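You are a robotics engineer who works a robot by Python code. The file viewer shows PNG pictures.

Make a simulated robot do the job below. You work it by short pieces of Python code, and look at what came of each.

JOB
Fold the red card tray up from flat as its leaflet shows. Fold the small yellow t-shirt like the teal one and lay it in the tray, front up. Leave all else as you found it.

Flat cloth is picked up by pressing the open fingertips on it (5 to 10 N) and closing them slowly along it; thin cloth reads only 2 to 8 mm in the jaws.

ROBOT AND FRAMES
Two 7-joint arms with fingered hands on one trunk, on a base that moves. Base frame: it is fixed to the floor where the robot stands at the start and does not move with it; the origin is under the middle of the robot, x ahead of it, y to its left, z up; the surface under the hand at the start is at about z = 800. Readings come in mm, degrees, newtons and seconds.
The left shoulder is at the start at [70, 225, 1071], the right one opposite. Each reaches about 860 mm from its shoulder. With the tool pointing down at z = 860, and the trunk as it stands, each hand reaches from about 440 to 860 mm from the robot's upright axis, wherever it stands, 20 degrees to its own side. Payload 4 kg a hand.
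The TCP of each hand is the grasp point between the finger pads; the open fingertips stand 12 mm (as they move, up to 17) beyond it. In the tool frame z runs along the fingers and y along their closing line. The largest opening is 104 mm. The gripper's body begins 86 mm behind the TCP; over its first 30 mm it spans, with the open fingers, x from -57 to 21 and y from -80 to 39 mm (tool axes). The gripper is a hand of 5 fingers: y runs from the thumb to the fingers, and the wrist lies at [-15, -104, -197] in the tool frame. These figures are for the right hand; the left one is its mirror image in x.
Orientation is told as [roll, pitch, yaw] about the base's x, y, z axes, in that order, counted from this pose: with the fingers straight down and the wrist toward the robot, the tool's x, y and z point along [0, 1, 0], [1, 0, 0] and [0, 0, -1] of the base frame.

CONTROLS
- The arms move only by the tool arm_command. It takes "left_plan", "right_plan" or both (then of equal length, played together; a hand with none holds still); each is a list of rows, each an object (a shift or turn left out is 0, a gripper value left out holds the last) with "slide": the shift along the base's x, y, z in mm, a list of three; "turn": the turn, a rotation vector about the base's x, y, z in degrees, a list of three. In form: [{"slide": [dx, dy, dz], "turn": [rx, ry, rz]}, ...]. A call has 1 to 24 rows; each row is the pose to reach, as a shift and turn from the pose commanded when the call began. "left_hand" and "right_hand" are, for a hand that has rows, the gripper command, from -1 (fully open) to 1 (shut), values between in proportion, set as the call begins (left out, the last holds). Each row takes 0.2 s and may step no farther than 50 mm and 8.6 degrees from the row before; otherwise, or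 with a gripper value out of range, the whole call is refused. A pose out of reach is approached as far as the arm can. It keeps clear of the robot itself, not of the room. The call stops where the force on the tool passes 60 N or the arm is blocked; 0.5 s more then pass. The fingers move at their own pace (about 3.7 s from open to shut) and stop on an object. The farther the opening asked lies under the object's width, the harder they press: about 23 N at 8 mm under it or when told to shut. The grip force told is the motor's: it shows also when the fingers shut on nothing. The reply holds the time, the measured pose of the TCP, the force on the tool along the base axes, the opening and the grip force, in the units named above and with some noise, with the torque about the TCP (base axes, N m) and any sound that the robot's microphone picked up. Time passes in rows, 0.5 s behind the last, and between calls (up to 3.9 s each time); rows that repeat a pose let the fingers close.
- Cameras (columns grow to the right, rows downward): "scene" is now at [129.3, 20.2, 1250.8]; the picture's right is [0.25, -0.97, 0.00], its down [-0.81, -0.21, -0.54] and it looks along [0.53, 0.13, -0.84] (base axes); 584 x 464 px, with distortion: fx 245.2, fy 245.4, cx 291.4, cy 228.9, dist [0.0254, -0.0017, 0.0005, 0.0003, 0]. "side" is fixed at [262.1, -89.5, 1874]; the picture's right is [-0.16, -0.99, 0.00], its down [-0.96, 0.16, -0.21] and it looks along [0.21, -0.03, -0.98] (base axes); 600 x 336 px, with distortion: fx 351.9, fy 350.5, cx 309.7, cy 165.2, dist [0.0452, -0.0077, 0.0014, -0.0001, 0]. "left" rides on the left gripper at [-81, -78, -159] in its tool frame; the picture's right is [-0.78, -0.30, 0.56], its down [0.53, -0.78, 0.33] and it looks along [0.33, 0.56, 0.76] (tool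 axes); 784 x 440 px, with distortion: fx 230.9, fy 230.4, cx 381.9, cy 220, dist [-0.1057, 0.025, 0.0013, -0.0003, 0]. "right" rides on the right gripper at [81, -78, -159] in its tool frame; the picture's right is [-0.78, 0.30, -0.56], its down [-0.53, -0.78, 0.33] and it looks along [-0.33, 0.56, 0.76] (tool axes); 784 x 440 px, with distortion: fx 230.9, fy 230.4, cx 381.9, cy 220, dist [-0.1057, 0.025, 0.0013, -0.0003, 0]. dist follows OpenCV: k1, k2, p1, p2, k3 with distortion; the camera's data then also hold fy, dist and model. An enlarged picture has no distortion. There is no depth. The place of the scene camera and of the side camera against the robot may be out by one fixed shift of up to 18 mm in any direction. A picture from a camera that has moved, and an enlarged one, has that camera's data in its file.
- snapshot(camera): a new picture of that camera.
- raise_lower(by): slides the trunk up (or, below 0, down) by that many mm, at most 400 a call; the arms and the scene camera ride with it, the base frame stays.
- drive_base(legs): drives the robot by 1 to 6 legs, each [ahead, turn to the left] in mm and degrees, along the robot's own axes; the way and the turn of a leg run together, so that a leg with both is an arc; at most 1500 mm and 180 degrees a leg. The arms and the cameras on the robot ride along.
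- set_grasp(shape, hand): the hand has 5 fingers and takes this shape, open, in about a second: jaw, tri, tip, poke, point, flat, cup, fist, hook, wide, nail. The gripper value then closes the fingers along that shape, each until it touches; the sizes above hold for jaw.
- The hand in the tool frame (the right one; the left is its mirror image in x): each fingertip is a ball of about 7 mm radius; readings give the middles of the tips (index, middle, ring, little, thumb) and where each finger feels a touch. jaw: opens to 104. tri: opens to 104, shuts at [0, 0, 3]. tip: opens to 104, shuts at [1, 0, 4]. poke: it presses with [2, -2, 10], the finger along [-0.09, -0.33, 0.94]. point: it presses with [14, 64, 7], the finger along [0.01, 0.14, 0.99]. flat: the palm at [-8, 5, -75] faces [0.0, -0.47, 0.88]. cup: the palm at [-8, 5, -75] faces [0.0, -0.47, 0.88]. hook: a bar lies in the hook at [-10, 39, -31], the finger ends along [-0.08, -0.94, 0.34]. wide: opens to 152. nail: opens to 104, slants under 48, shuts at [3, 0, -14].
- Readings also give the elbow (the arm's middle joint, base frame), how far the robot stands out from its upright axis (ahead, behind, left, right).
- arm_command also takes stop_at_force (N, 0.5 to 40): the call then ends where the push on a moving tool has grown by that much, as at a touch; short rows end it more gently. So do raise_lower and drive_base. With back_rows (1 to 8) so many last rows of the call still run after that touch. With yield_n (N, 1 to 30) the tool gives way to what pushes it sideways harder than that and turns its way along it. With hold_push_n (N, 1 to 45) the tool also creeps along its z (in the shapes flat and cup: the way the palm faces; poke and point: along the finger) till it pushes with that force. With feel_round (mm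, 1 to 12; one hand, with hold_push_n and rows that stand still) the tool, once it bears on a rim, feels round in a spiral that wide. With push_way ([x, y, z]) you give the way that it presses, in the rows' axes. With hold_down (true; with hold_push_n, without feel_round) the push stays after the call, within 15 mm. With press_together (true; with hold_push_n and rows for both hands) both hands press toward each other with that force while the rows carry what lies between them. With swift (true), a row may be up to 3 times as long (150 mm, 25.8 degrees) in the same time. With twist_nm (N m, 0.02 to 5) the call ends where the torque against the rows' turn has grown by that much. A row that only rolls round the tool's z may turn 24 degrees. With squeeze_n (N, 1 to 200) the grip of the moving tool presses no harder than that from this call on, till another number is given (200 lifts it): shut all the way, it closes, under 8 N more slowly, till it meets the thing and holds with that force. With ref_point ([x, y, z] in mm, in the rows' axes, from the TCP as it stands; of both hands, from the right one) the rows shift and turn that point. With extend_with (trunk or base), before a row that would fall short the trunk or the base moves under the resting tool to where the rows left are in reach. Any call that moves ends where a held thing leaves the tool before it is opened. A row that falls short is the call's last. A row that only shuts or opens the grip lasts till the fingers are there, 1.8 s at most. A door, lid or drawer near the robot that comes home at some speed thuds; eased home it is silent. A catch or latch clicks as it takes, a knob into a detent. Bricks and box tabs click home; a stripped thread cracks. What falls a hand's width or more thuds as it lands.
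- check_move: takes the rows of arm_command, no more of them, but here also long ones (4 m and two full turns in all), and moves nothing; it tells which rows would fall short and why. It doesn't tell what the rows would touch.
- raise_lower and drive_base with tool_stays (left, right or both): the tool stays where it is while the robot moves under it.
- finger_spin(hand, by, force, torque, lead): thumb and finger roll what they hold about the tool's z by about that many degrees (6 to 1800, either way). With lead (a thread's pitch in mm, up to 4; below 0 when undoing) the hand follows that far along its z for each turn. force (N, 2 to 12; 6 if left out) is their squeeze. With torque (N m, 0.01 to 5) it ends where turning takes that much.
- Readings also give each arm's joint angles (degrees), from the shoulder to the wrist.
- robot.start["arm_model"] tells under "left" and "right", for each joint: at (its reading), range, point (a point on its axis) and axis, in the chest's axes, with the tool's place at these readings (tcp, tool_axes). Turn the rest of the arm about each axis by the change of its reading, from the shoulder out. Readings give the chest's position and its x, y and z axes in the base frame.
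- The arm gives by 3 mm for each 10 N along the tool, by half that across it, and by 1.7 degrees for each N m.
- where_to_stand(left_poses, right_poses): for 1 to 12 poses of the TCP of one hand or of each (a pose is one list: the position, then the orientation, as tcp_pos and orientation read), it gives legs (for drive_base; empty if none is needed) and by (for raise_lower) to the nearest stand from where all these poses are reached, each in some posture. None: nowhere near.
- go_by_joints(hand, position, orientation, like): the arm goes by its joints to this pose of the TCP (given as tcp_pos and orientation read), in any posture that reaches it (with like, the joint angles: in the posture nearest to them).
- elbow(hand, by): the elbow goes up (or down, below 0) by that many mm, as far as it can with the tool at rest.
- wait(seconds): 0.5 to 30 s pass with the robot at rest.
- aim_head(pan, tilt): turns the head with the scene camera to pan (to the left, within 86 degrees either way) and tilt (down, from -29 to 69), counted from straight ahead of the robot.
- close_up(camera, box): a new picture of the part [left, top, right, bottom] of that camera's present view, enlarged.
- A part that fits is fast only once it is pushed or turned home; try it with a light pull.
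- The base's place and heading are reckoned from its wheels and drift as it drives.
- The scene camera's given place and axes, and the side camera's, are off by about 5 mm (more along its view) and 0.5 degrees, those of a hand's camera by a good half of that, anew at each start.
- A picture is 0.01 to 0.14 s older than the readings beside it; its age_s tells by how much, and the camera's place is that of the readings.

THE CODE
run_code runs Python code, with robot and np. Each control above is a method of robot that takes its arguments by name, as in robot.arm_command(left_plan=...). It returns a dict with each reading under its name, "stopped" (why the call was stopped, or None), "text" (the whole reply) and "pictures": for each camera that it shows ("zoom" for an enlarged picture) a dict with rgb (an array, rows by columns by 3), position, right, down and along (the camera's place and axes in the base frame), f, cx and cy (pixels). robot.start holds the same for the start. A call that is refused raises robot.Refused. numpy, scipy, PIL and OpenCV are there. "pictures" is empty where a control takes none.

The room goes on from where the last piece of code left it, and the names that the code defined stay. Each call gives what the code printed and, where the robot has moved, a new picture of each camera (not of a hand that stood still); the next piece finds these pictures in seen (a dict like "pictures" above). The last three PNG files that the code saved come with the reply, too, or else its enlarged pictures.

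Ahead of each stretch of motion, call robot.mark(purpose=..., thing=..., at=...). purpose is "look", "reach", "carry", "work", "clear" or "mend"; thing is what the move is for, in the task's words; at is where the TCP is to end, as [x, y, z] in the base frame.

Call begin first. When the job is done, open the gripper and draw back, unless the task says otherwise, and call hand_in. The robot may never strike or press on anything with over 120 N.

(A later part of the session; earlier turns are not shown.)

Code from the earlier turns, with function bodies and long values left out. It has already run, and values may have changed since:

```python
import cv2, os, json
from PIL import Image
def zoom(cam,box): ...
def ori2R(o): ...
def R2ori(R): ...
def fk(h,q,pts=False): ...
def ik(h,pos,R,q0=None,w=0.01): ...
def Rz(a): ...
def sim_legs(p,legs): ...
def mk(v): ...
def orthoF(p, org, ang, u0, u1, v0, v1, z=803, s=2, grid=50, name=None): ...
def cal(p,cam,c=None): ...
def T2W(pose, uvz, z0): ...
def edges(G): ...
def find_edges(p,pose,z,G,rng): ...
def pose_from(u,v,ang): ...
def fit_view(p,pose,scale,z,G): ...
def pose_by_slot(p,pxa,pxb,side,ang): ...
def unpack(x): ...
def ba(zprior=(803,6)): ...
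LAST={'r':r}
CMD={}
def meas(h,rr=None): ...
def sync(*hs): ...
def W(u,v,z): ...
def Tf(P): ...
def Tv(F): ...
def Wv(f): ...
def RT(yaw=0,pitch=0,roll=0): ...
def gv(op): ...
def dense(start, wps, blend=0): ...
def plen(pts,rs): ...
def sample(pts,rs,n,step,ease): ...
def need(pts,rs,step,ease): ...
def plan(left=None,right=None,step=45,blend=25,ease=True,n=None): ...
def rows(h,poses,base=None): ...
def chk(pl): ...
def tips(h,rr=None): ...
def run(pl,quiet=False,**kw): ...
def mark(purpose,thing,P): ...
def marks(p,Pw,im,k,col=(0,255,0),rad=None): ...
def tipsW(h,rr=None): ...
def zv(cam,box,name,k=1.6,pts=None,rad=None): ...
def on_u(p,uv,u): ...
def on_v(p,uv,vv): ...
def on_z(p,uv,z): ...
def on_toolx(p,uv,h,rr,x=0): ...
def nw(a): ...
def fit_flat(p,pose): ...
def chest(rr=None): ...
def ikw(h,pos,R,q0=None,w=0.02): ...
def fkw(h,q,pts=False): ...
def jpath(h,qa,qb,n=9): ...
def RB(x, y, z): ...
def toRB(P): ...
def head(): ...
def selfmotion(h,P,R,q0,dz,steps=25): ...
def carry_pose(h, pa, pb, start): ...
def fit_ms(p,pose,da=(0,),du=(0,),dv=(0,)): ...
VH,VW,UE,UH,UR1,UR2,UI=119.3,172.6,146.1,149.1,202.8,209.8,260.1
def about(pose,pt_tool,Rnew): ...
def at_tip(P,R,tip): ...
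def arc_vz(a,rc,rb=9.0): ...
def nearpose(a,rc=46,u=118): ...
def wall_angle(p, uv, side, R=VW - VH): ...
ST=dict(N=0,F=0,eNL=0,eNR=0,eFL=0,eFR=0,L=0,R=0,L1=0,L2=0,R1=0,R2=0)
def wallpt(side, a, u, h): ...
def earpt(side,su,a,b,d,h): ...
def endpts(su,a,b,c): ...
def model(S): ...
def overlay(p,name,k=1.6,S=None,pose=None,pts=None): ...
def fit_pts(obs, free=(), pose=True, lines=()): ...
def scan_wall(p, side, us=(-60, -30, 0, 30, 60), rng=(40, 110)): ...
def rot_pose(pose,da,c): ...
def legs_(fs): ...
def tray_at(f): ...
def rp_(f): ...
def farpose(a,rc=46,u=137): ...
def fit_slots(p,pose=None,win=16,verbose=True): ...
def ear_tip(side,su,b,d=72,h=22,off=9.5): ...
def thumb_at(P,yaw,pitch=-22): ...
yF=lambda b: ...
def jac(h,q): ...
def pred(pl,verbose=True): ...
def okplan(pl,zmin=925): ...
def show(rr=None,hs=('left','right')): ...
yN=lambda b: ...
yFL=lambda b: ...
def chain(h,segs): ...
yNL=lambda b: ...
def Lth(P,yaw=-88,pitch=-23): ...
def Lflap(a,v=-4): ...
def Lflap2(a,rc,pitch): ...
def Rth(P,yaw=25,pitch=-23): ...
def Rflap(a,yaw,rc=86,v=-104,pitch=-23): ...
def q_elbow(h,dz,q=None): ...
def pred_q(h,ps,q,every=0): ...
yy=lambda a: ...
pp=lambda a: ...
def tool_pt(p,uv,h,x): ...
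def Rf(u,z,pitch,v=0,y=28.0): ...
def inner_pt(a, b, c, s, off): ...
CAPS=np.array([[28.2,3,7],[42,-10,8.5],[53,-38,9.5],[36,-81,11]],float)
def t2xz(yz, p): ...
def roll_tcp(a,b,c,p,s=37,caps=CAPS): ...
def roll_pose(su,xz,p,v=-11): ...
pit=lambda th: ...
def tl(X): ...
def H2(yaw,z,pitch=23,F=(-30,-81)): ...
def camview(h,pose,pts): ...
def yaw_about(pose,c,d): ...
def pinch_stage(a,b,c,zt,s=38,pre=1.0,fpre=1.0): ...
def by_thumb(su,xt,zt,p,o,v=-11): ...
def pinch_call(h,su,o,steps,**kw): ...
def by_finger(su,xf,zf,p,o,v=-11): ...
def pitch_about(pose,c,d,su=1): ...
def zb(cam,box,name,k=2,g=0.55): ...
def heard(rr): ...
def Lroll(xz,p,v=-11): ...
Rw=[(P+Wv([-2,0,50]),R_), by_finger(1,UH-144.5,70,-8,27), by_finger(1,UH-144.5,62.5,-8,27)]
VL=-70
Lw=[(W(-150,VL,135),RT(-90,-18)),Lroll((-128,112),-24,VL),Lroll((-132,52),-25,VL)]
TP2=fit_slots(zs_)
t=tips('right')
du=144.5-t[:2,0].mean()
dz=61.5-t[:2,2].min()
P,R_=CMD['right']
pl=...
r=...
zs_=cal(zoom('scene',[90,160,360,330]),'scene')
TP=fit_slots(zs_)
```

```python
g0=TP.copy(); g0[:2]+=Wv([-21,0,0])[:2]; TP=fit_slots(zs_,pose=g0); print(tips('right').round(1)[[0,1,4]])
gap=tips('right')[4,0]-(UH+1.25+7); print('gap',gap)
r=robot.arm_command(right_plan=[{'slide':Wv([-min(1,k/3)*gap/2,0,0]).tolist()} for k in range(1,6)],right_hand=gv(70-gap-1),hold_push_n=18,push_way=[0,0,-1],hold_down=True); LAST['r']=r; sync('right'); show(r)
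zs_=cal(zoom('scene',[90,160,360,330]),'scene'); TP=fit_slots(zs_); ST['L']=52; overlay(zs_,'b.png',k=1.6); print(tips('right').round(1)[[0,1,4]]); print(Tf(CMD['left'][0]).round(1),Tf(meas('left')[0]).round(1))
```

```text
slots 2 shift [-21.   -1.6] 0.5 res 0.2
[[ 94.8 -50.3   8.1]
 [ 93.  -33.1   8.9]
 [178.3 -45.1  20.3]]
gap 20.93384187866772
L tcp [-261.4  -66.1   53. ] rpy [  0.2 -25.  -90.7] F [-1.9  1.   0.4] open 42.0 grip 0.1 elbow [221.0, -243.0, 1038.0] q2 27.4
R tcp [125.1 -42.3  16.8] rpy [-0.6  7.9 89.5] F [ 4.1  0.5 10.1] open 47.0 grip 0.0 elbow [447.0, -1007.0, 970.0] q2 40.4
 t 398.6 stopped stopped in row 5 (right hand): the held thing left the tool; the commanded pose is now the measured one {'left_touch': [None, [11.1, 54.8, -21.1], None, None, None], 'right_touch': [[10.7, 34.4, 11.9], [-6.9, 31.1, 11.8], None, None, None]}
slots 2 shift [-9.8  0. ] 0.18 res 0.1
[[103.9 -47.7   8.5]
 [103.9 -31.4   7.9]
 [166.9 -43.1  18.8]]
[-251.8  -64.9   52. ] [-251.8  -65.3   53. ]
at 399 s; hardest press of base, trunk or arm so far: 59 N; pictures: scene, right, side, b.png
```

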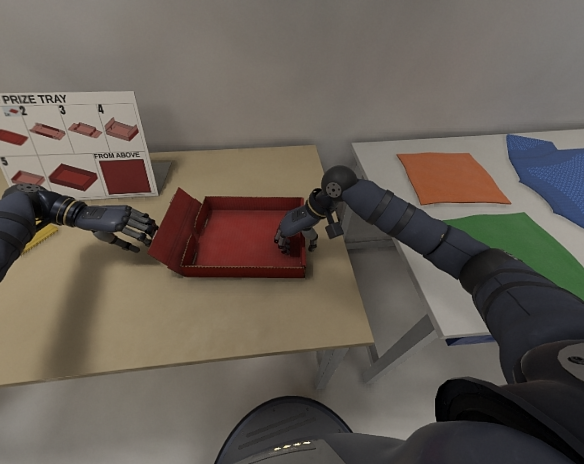

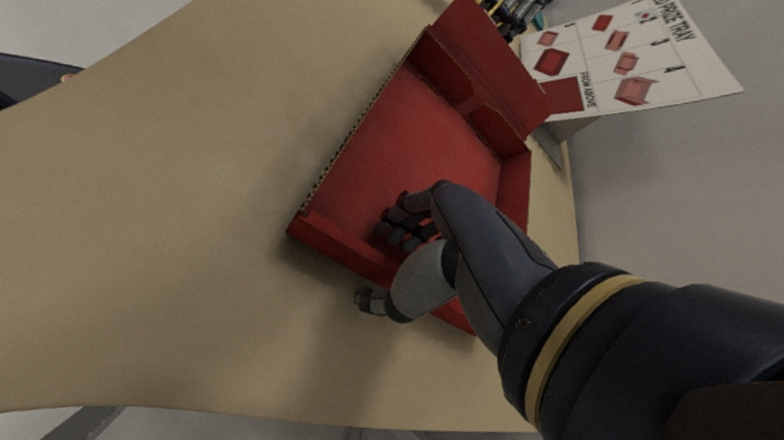

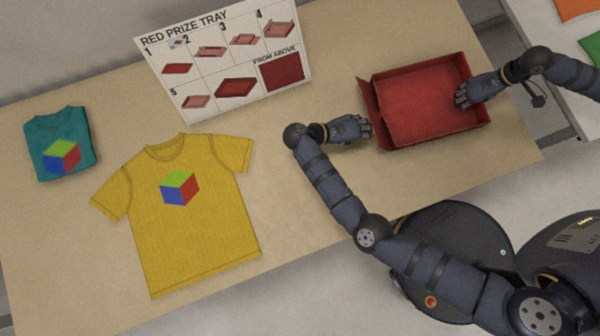

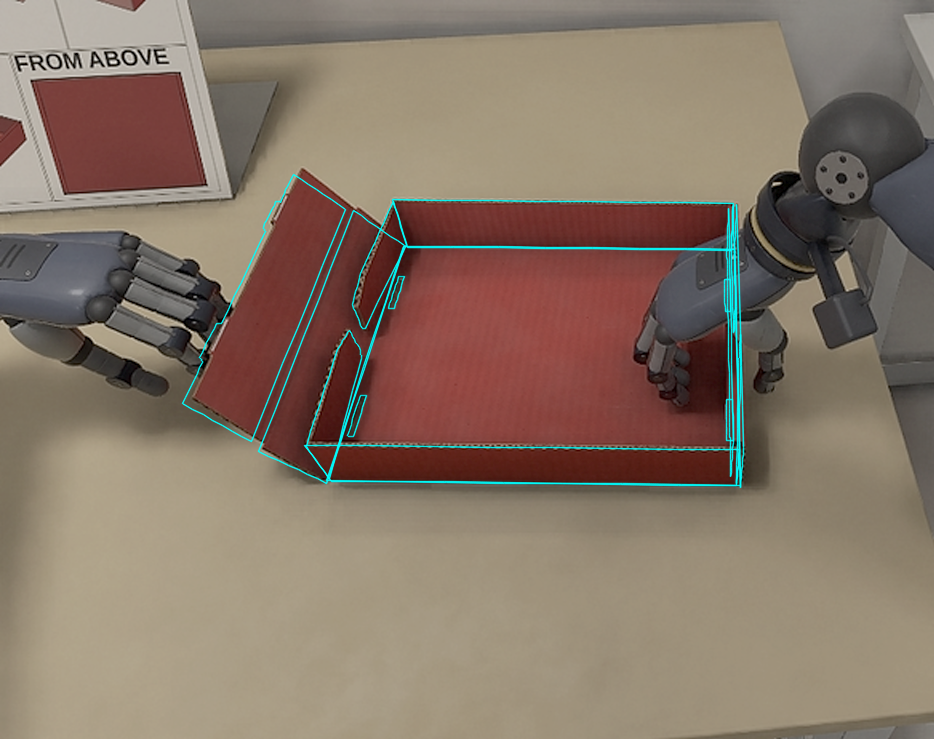

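```python
r=robot.arm_command(right_plan=[{'slide':[0,0,-2]}]*4,hold_push_n=25,push_way=[0,0,-1],hold_down=True); LAST['r']=r; sync('right'); show(r,('right',))
zs_=cal(zoom('scene',[90,160,360,330]),'scene'); TP=fit_slots(zs_)
Lw=[Lroll(t,-25,VL) for t in ((-86,63),(-62,71))]
for a,b,c in [(89,12,7),(92,20,12),(92,32,14),(92,46,15),(91,60,15),(88,70,16),(85,81,17)]:
    p_=pit(a+b+c); T,t=roll_tcp(a,b,c,p_,s=39); Lw.append(Lroll(T,p_,VL))
    print(a+b+c,'tcp',T.round(),'ball',(T+t2xz(CAPS[0,:2],p_)).round(),'thumb',(T+t2xz(np.array([-28.6,3.6]),p_)).round())
pl=plan(left=Lw,step=12,blend=4); print(len(pl['left']))
mark('work','roll the left inner wall over the ears',pl['left'][-1][0])
if okplan(pl,900): r=run(pl)
t=tips('left'); print(np.c_[UH+t[:,0],t[:,2]].round(1))
ST.update(L=86,L1=80,L2=16)
zs_=cal(zoom('scene',[140,170,280,300]),'scene'); overlay(zs_,'b.png',k=1.6)
zr_=cal(zoom('right',[380,0,560,200]),'right'); overlay(zr_,'a.png',k=1.6)
```

```text
R tcp [130.6 -42.8  15.6] rpy [-0.7  6.4 89.4] F [ 1.2 -0.9 23.4] open 49.0 grip 0.0 elbow [446.0, -1007.0, 968.0] q2 40.2
 t 399.9 stopped None {'left_touch': [None, [10.7, 54.6, -19.7], None, None, None], 'right_still pressing with': 25, 'right_touch': [[9.7, 32.2, 10.5], [-7.7, 31.7, 12.5], None, None, None]}
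slots 2 shift [ 0.1 -0.3] -0.01 res 0.2
108 tcp [-32.  78.] ball [-4. 85.] thumb [-57.  65.]
124 tcp [-13.  83.] ball [15. 89.] thumb [-39.  70.]
138 tcp [-1. 83.] ball [27. 89.] thumb [-27.  72.]
153 tcp [10. 78.] ball [38. 82.] thumb [-17.  67.]
166 tcp [15. 70.] ball [43. 73.] thumb [-12.  59.]
174 tcp [14. 64.] ball [42. 67.] thumb [-13.  54.]
183 tcp [13. 57.] ball [41. 60.] thumb [-14.  48.]
14
 forecast left elbow z min/max 1019.0 1037.0 end [ 195. -236. 1019.] q2 max 32.0 q end [ 59.  31. -57.  69. 108. -83. -78.]
L tcp [-134.5  -71.7   61.7] rpy [  0.5 -12.5 -90.2] F [-0.8  1.3  3.2] open 44.4 grip 0.1 elbow [195.0, -235.0, 1017.0] q2 31.0
R tcp [130.3 -42.8  16. ] rpy [-0.6  6.2 89.4] F [ 0.2 -0.2 24.9] open 48.0 grip 0.2 elbow [445.0, -1007.0, 967.0] q2 40.2
 t 403.2 stopped None {'left_touch': [None, [7.9, 31.1, 12.7], None, None, None], 'right_still pressing with': 25, 'right_touch': [[9.9, 33.1, 12.5], None, None, None, None]}
[[ 44.8  64.3]
 [ 45.7  63.3]
 [ 42.8  68.1]
 [ 40.7  80.3]
 [-12.8  51.9]]
at 403 s; hardest press of base, trunk or arm so far: 59 N; pictures: scene, right, left, side, b.png, a.png
```

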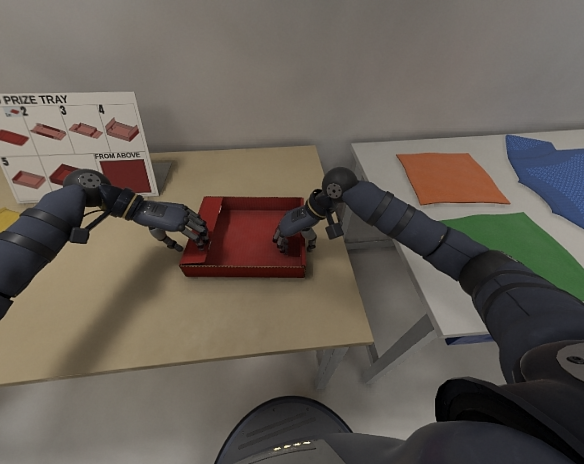

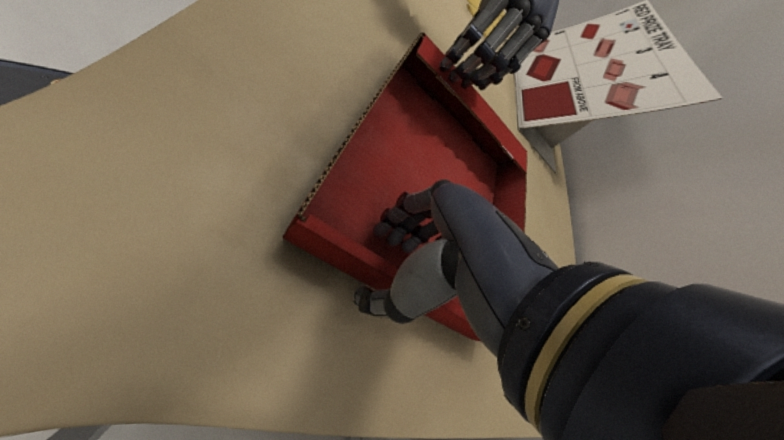

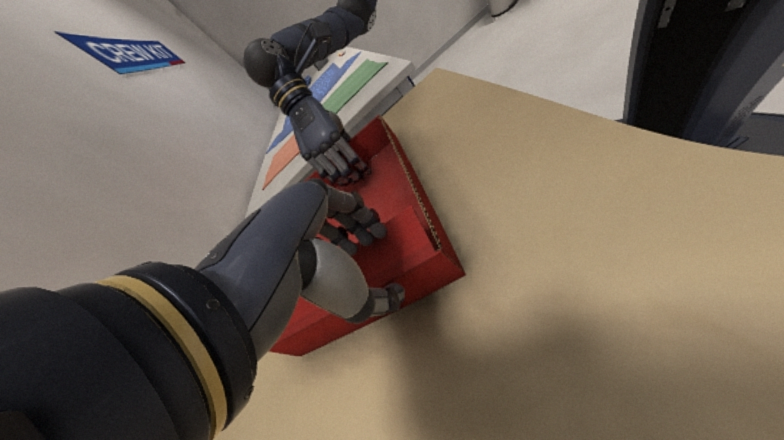

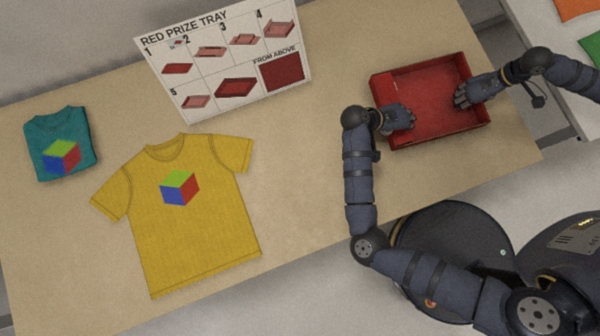

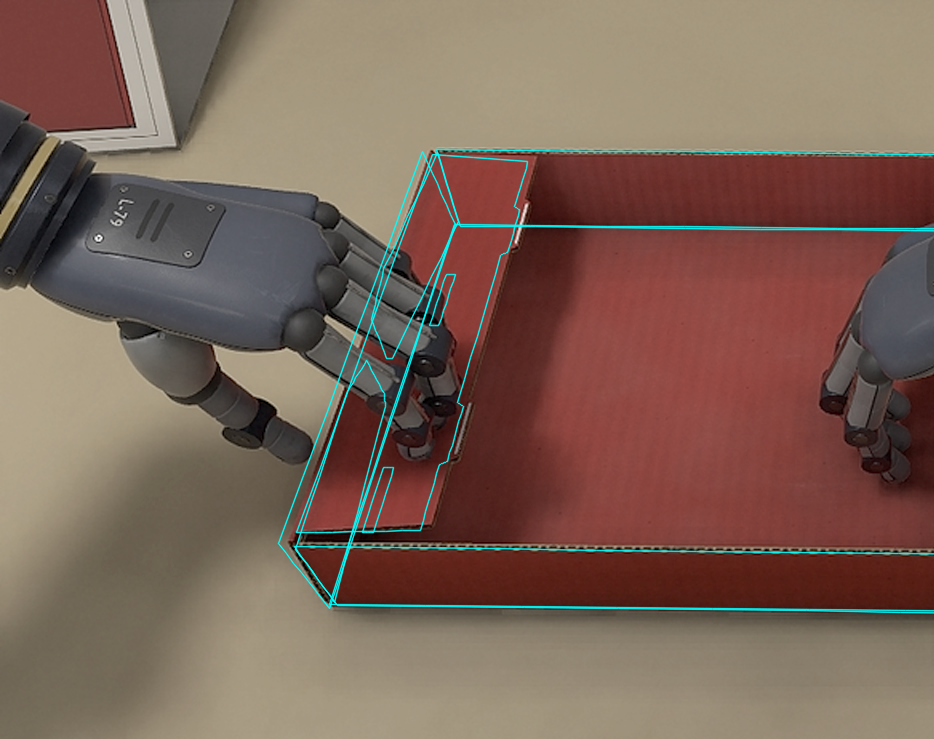

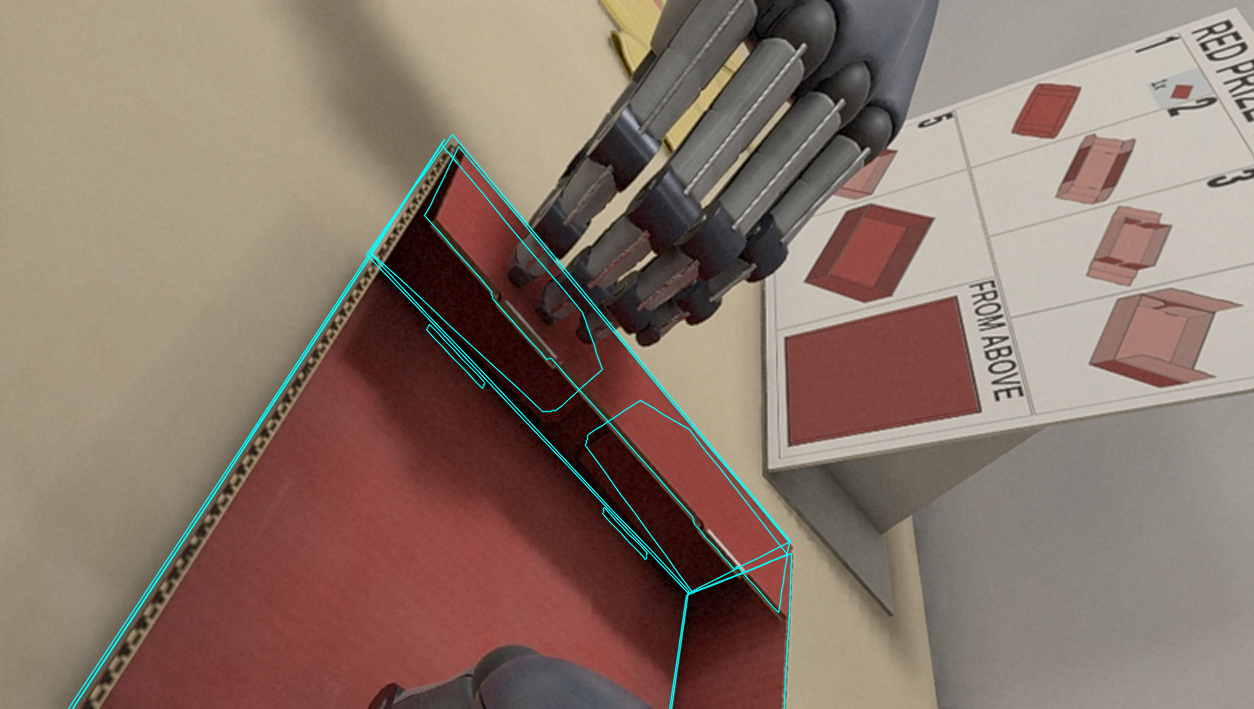

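```python
zr_=zb('right',[410,45,520,190],'a.png',k=1.8,g=0.4)
show(); print(tips('left').round(1)[[0,1,4]]); print(Tf(CMD['left'][0]).round(1))
```

```text
L tcp [-134.5  -71.7   61.7] rpy [  0.5 -12.5 -90.2] F [-0.8  1.3  3.2] open 44.4 grip 0.1 elbow [195.0, -235.0, 1017.0] q2 31.0
R tcp [130.3 -42.8  16. ] rpy [-0.6  6.2 89.4] F [ 0.2 -0.2 24.9] open 48.0 grip 0.2 elbow [445.0, -1007.0, 967.0] q2 40.2
 t 403.2 stopped None {'left_touch': [None, [7.9, 31.1, 12.7], None, None, None], 'right_still pressing with': 25, 'right_touch': [[9.9, 33.1, 12.5], None, None, None, None]}
[[-104.3  -77.7   64.3]
 [-103.4  -61.1   63.3]
 [-161.9  -71.1   51.9]]
[-135.8  -70.    57.2]
at 403 s; hardest press of base, trunk or arm so far: 59 N; pictures: a.png
```

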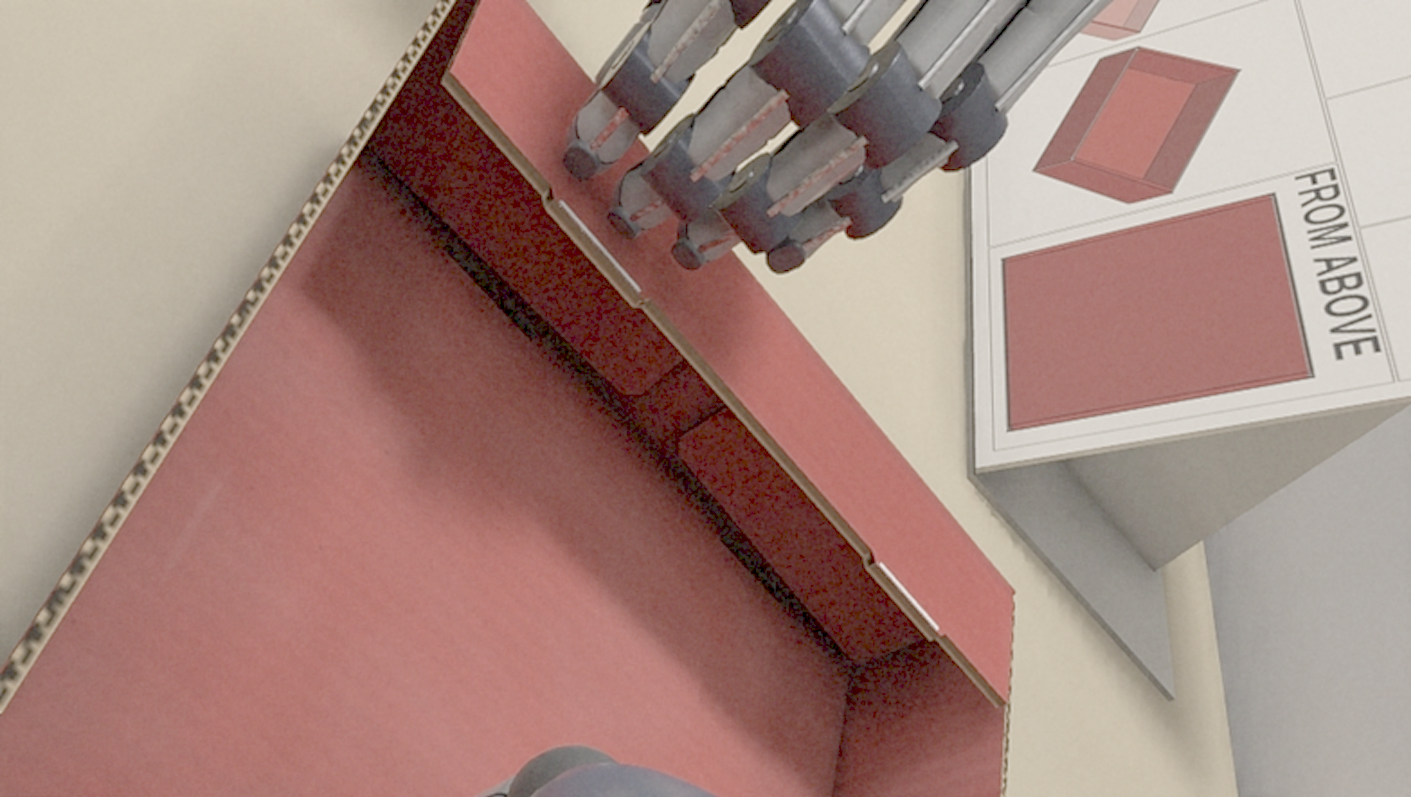

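```python
for c in ('scene','side','left'):
    s=robot.snapshot(camera=c)['pictures'][c]
    Image.fromarray(cv2.resize(s['rgb'],None,fx=1.6,fy=1.6,interpolation=cv2.INTER_CUBIC)).save(f'/tmp/s_{c}.png')
print(tips('left').round(1))
print(ST)
```

```text
[[-104.3  -77.7   64.3]
 [-103.4  -61.1   63.3]
 [-106.3  -44.2   68.1]
 [-108.4  -28.8   80.3]
 [-161.9  -71.1   51.9]]
{'N': 87, 'F': 86, 'eNL': 88, 'eNR': 88, 'eFL': 86, 'eFR': 90, 'L': 86, 'R': 90, 'L1': 80, 'L2': 16, 'R1': 95, 'R2': 85}
at 403 s; hardest press of base, trunk or arm so far: 59 N; pictures: s_scene.png, s_side.png, s_left.png
```

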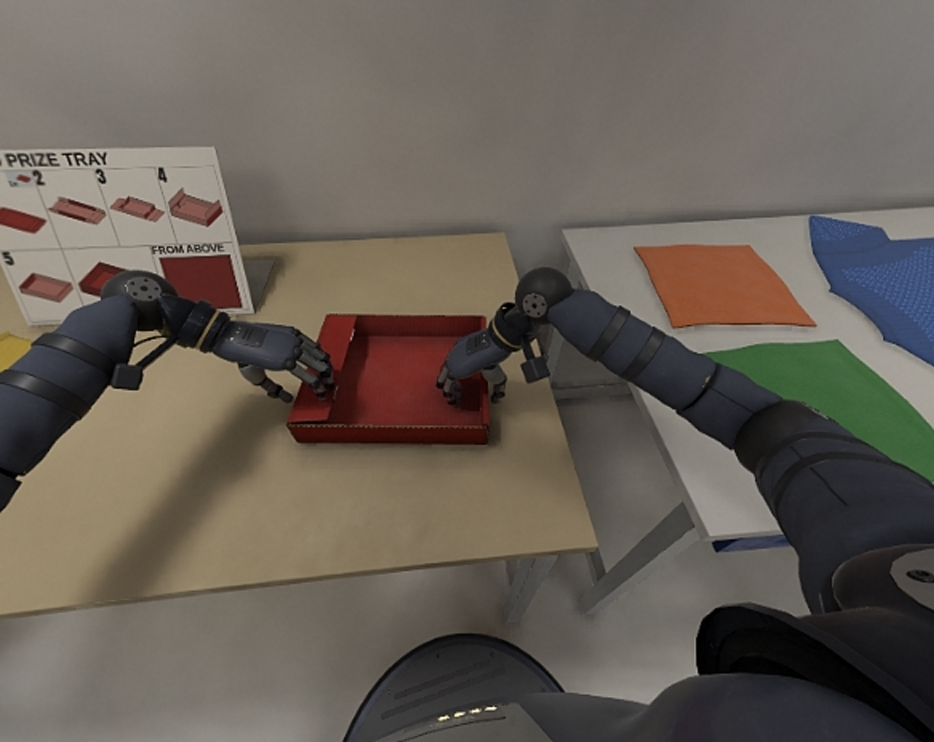

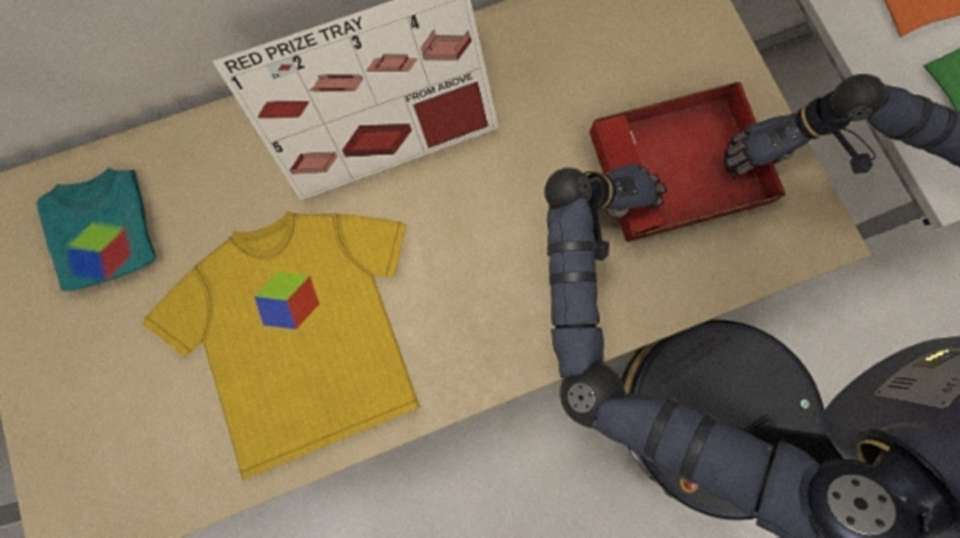

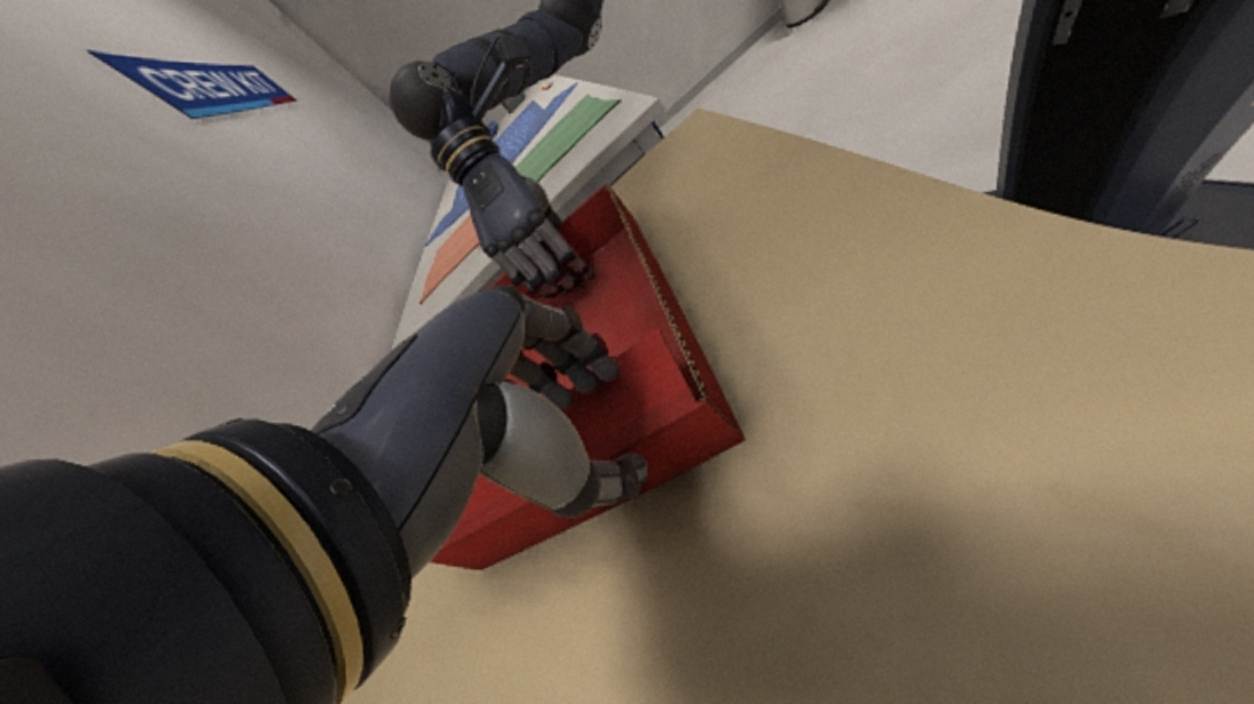

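```python
VL=-70
steps=[(41.5,55,-12.5),(41,48,-13),(40,43,-13),(39,39,-13),(37,34,-12)]
pl={'left':[by_finger(-1,x,z,p,42,v=VL) for x,z,p in steps]}
print(okplan(pl))
mark('work','left end wall of the tray: roll it over',pl['left'][-1][0])
r=run(pl,quiet=True)
def rep(r,h='left',su=-1):
    t=tips(h,r); xz=lambda q:(round(UH-su*q[0],1),round(q[2],1))
    print(h,'open',r[h+'_opening'],'F',Tv(r[h+'_force']).round(1),'grip',r[h+'_gripper_force'],'idx',xz(t[0]),'mid',xz(t[1]),'ring',xz(t[2]),'th',xz(t[4]),'touch',r.get(h+'_touch'),'stop',r['stopped'],heard(r))
rep(r); rep(r,'right',1)
zb('scene',[160,170,330,300],'/tmp/a.png',k=1.6); zb('left',[290,130,490,330],'/tmp/b.png',k=1.6)
```

```text
forecast left elbow z min/max 1009.0 1015.0 end [ 194. -241. 1009.] q2 max 30.0 q end [ 57.  30. -57.  66. 107. -82. -82.]
True
left open 42.2 F [-1.1 -0.8  6.8] grip 0.0 idx (np.float64(39.1), np.float64(39.2)) mid (np.float64(38.9), np.float64(40.5)) ring (np.float64(39.1), np.float64(44.3)) th (np.float64(-16.5), np.float64(27.9)) touch [None, [10.3, 26.5, 11.8], None, None, None] stop None []
right open 48.8 F [-0.1  0.5 23.8] grip 0.0 idx (np.float64(48.7), np.float64(8.3)) mid (np.float64(49.0), np.float64(8.0)) ring (np.float64(49.5), np.float64(12.0)) th (np.float64(-13.6), np.float64(16.5)) touch [[10.4, 33.7, 11.6], [-7.3, 30.0, 12.3], None, None, None] stop None []
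at 405 s; hardest press of base, trunk or arm so far: 59 N; pictures: scene, left, side, a.png, b.png
```

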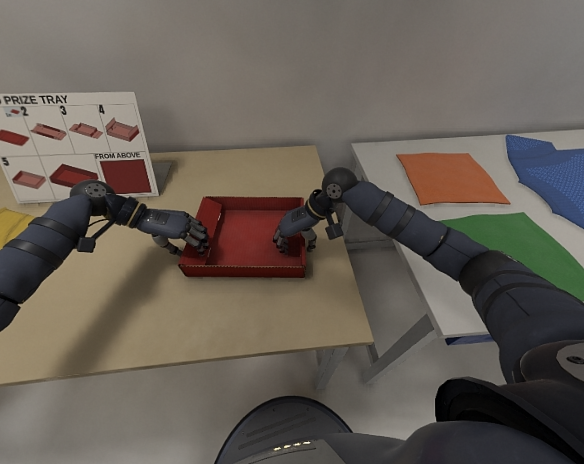

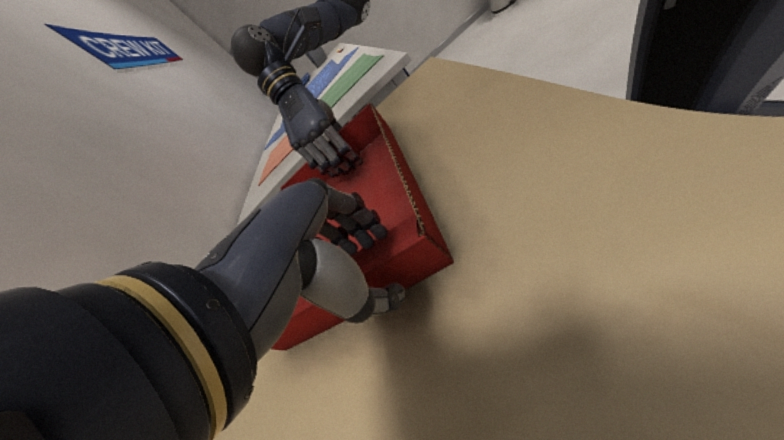

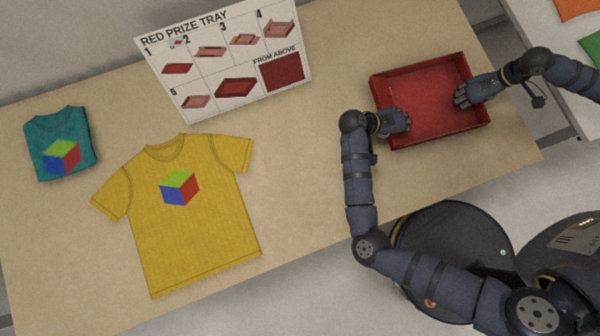

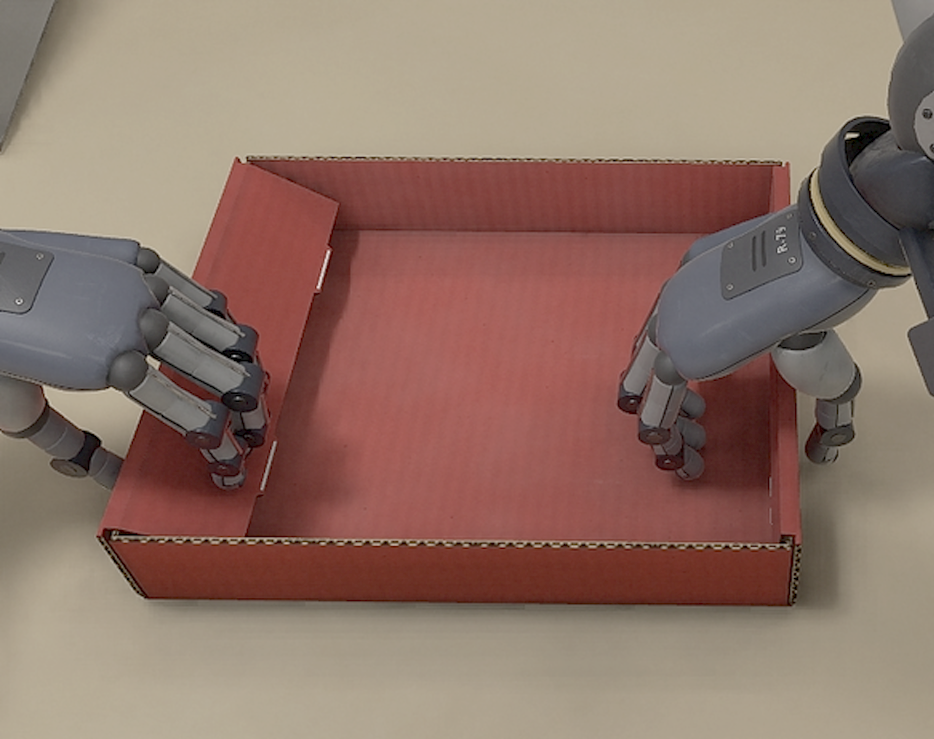

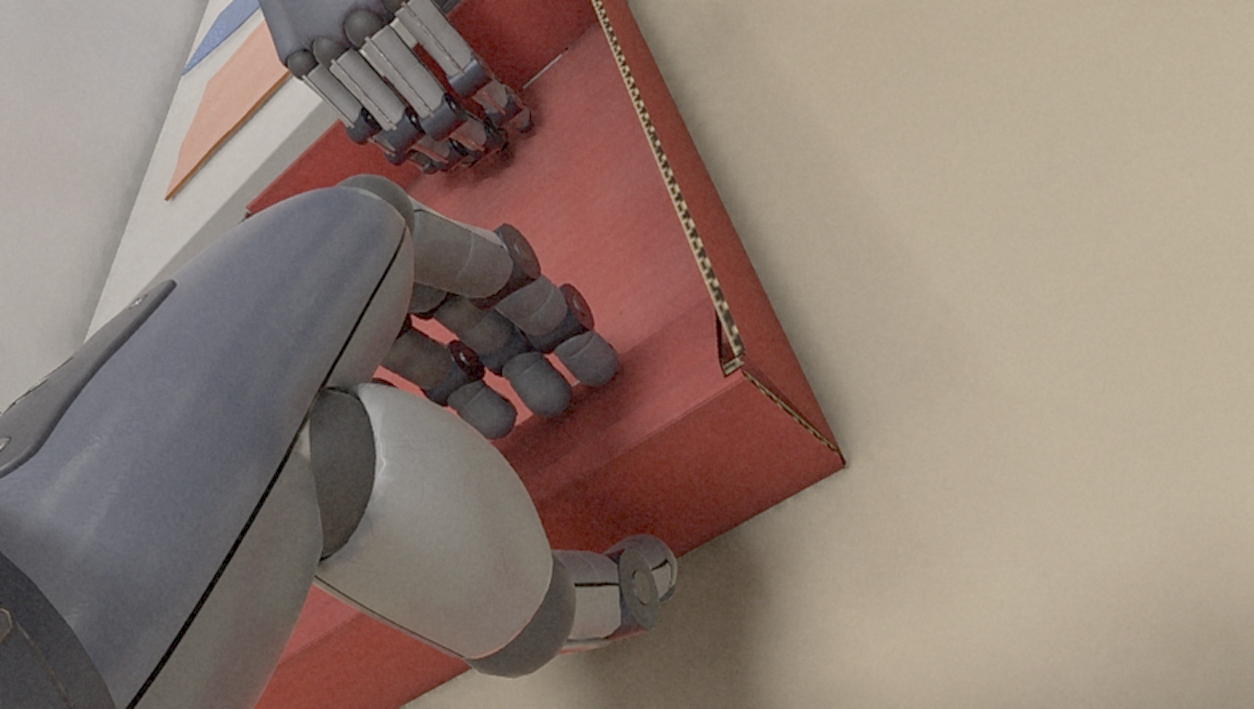

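```python
steps=[(34.5,29.5,-11),(32,25.5,-10),(29,22,-9),(26,19.5,-8),(23,17.5,-7)]
pl={'left':[by_finger(-1,x,z,p,42,v=VL) for x,z,p in steps]}
print(okplan(pl))
mark('work','left end wall of the tray: roll it over',pl['left'][-1][0])
r=run(pl,quiet=True)
rep(r); rep(r,'right',1)
zb('scene',[160,170,330,300],'/tmp/a.png',k=1.6); zb('left',[290,130,490,330],'/tmp/b.png',k=1.6)
```

```text
forecast left elbow z min/max 1009.0 1012.0 end [ 194. -241. 1012.] q2 max 30.0 q end [ 57.  30. -59.  66. 103. -82. -81.]
True
left open 43.8 F [ 3.3 -0.9  7.3] grip 0.1 idx (np.float64(28.7), np.float64(23.0)) mid (np.float64(27.5), np.float64(23.3)) ring (np.float64(27.3), np.float64(27.4)) th (np.float64(-29.6), np.float64(15.9)) touch [[-5.4, 23.9, 4.5], [11.4, 23.4, 6.7], None, None, None] stop None []
right open 48.6 F [-0.   1.4 23.7] grip 0.2 idx (np.float64(50.9), np.float64(7.9)) mid (np.float64(48.7), np.float64(8.2)) ring (np.float64(49.2), np.float64(12.2)) th (np.float64(-13.9), np.float64(16.6)) touch [[10.1, 33.2, 11.7], None, None, None, None] stop None []
at 406 s; hardest press of base, trunk or arm so far: 59 N; pictures: scene, left, side, a.png, b.png
```

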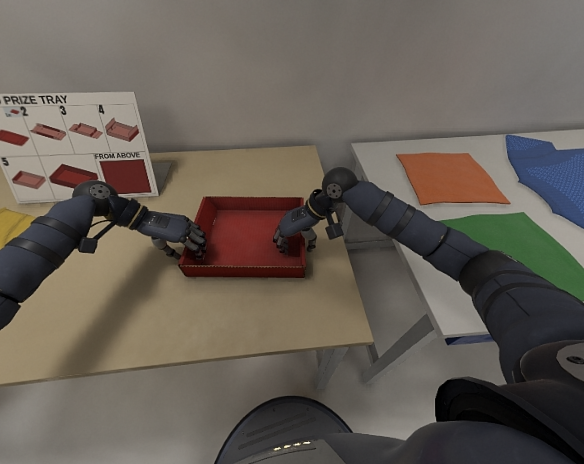

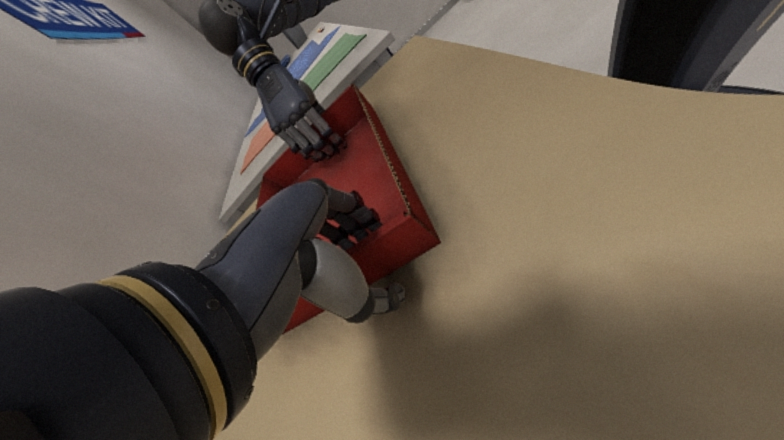

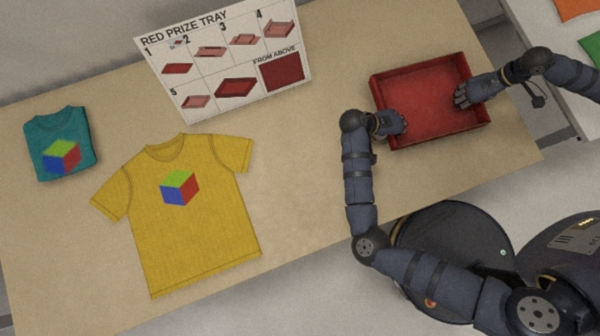

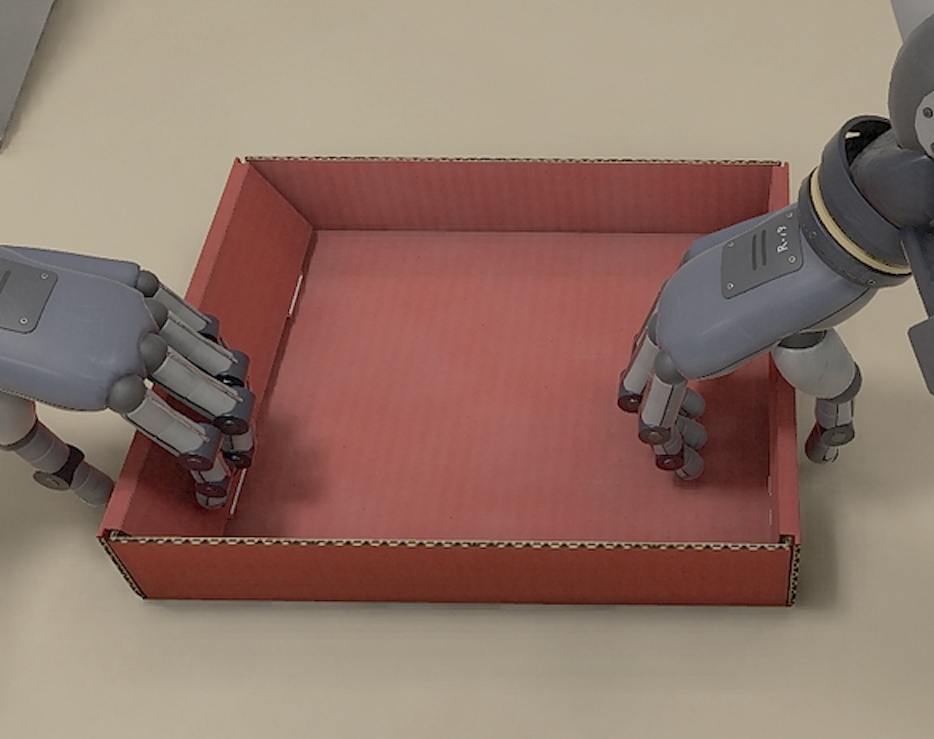

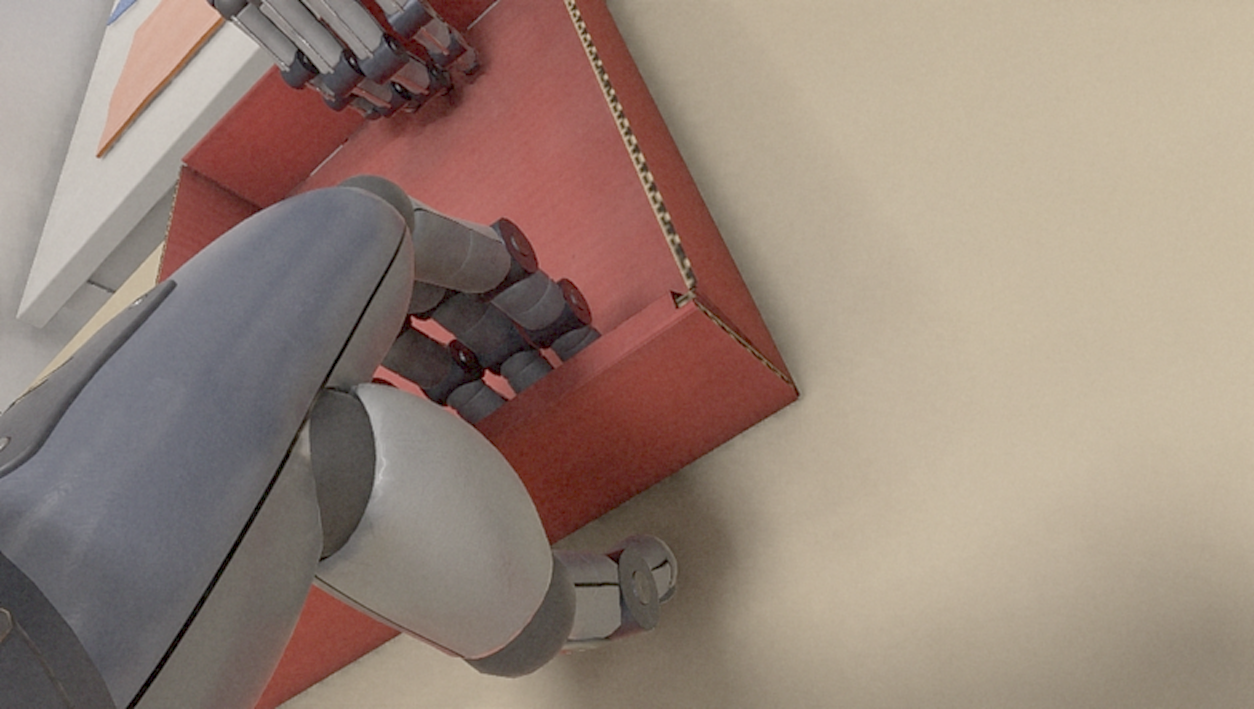

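```python
rowsL=[Lroll((x,z),-7,VL) for x,z in [(0,18),(4,16.5),(8,15),(11,14),(11.5,14),(11,14),(10,14),(9,14),(8,14),(8,14)]]
pl={'left':rowsL}
print(okplan(pl))
mark('work','left end wall of the tray: press the inner wall out',rowsL[-1][0])
r=run(pl,quiet=True,left_hand=1.0)
rep(r); rep(r,'right',1)
zb('scene',[160,170,330,300],'/tmp/a.png',k=1.6); zb('left',[290,130,490,330],'/tmp/b.png',k=1.6)
```

```text
forecast left elbow z min/max 1007.0 1011.0 end [ 196. -245. 1008.] q2 max 30.0 q end [ 57.  29. -59.  67. 102. -81. -80.]
True
left open 26.2 F [-5.1  1.2 -0.3] grip 23.0 idx (np.float64(27.1), np.float64(15.0)) mid (np.float64(26.8), np.float64(14.5)) ring (np.float64(26.6), np.float64(17.7)) th (np.float64(-7.2), np.float64(12.2)) touch [[-5.8, 16.4, 4.0], [10.9, 16.7, 4.1], [27.9, 15.8, 1.0], None, [-0.3, -7.0, 2.5]] stop None []
right open 46.6 F [ 0.8 -0.2 25.9] grip 0.0 idx (np.float64(49.0), np.float64(7.7)) mid (np.float64(50.0), np.float64(9.0)) ring (np.float64(50.6), np.float64(13.0)) th (np.float64(-12.6), np.float64(17.5)) touch [[9.8, 31.6, 12.1], None, None, None, None] stop None []
at 409 s; hardest press of base, trunk or arm so far: 59 N; pictures: scene, left, side, a.png, b.png
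```

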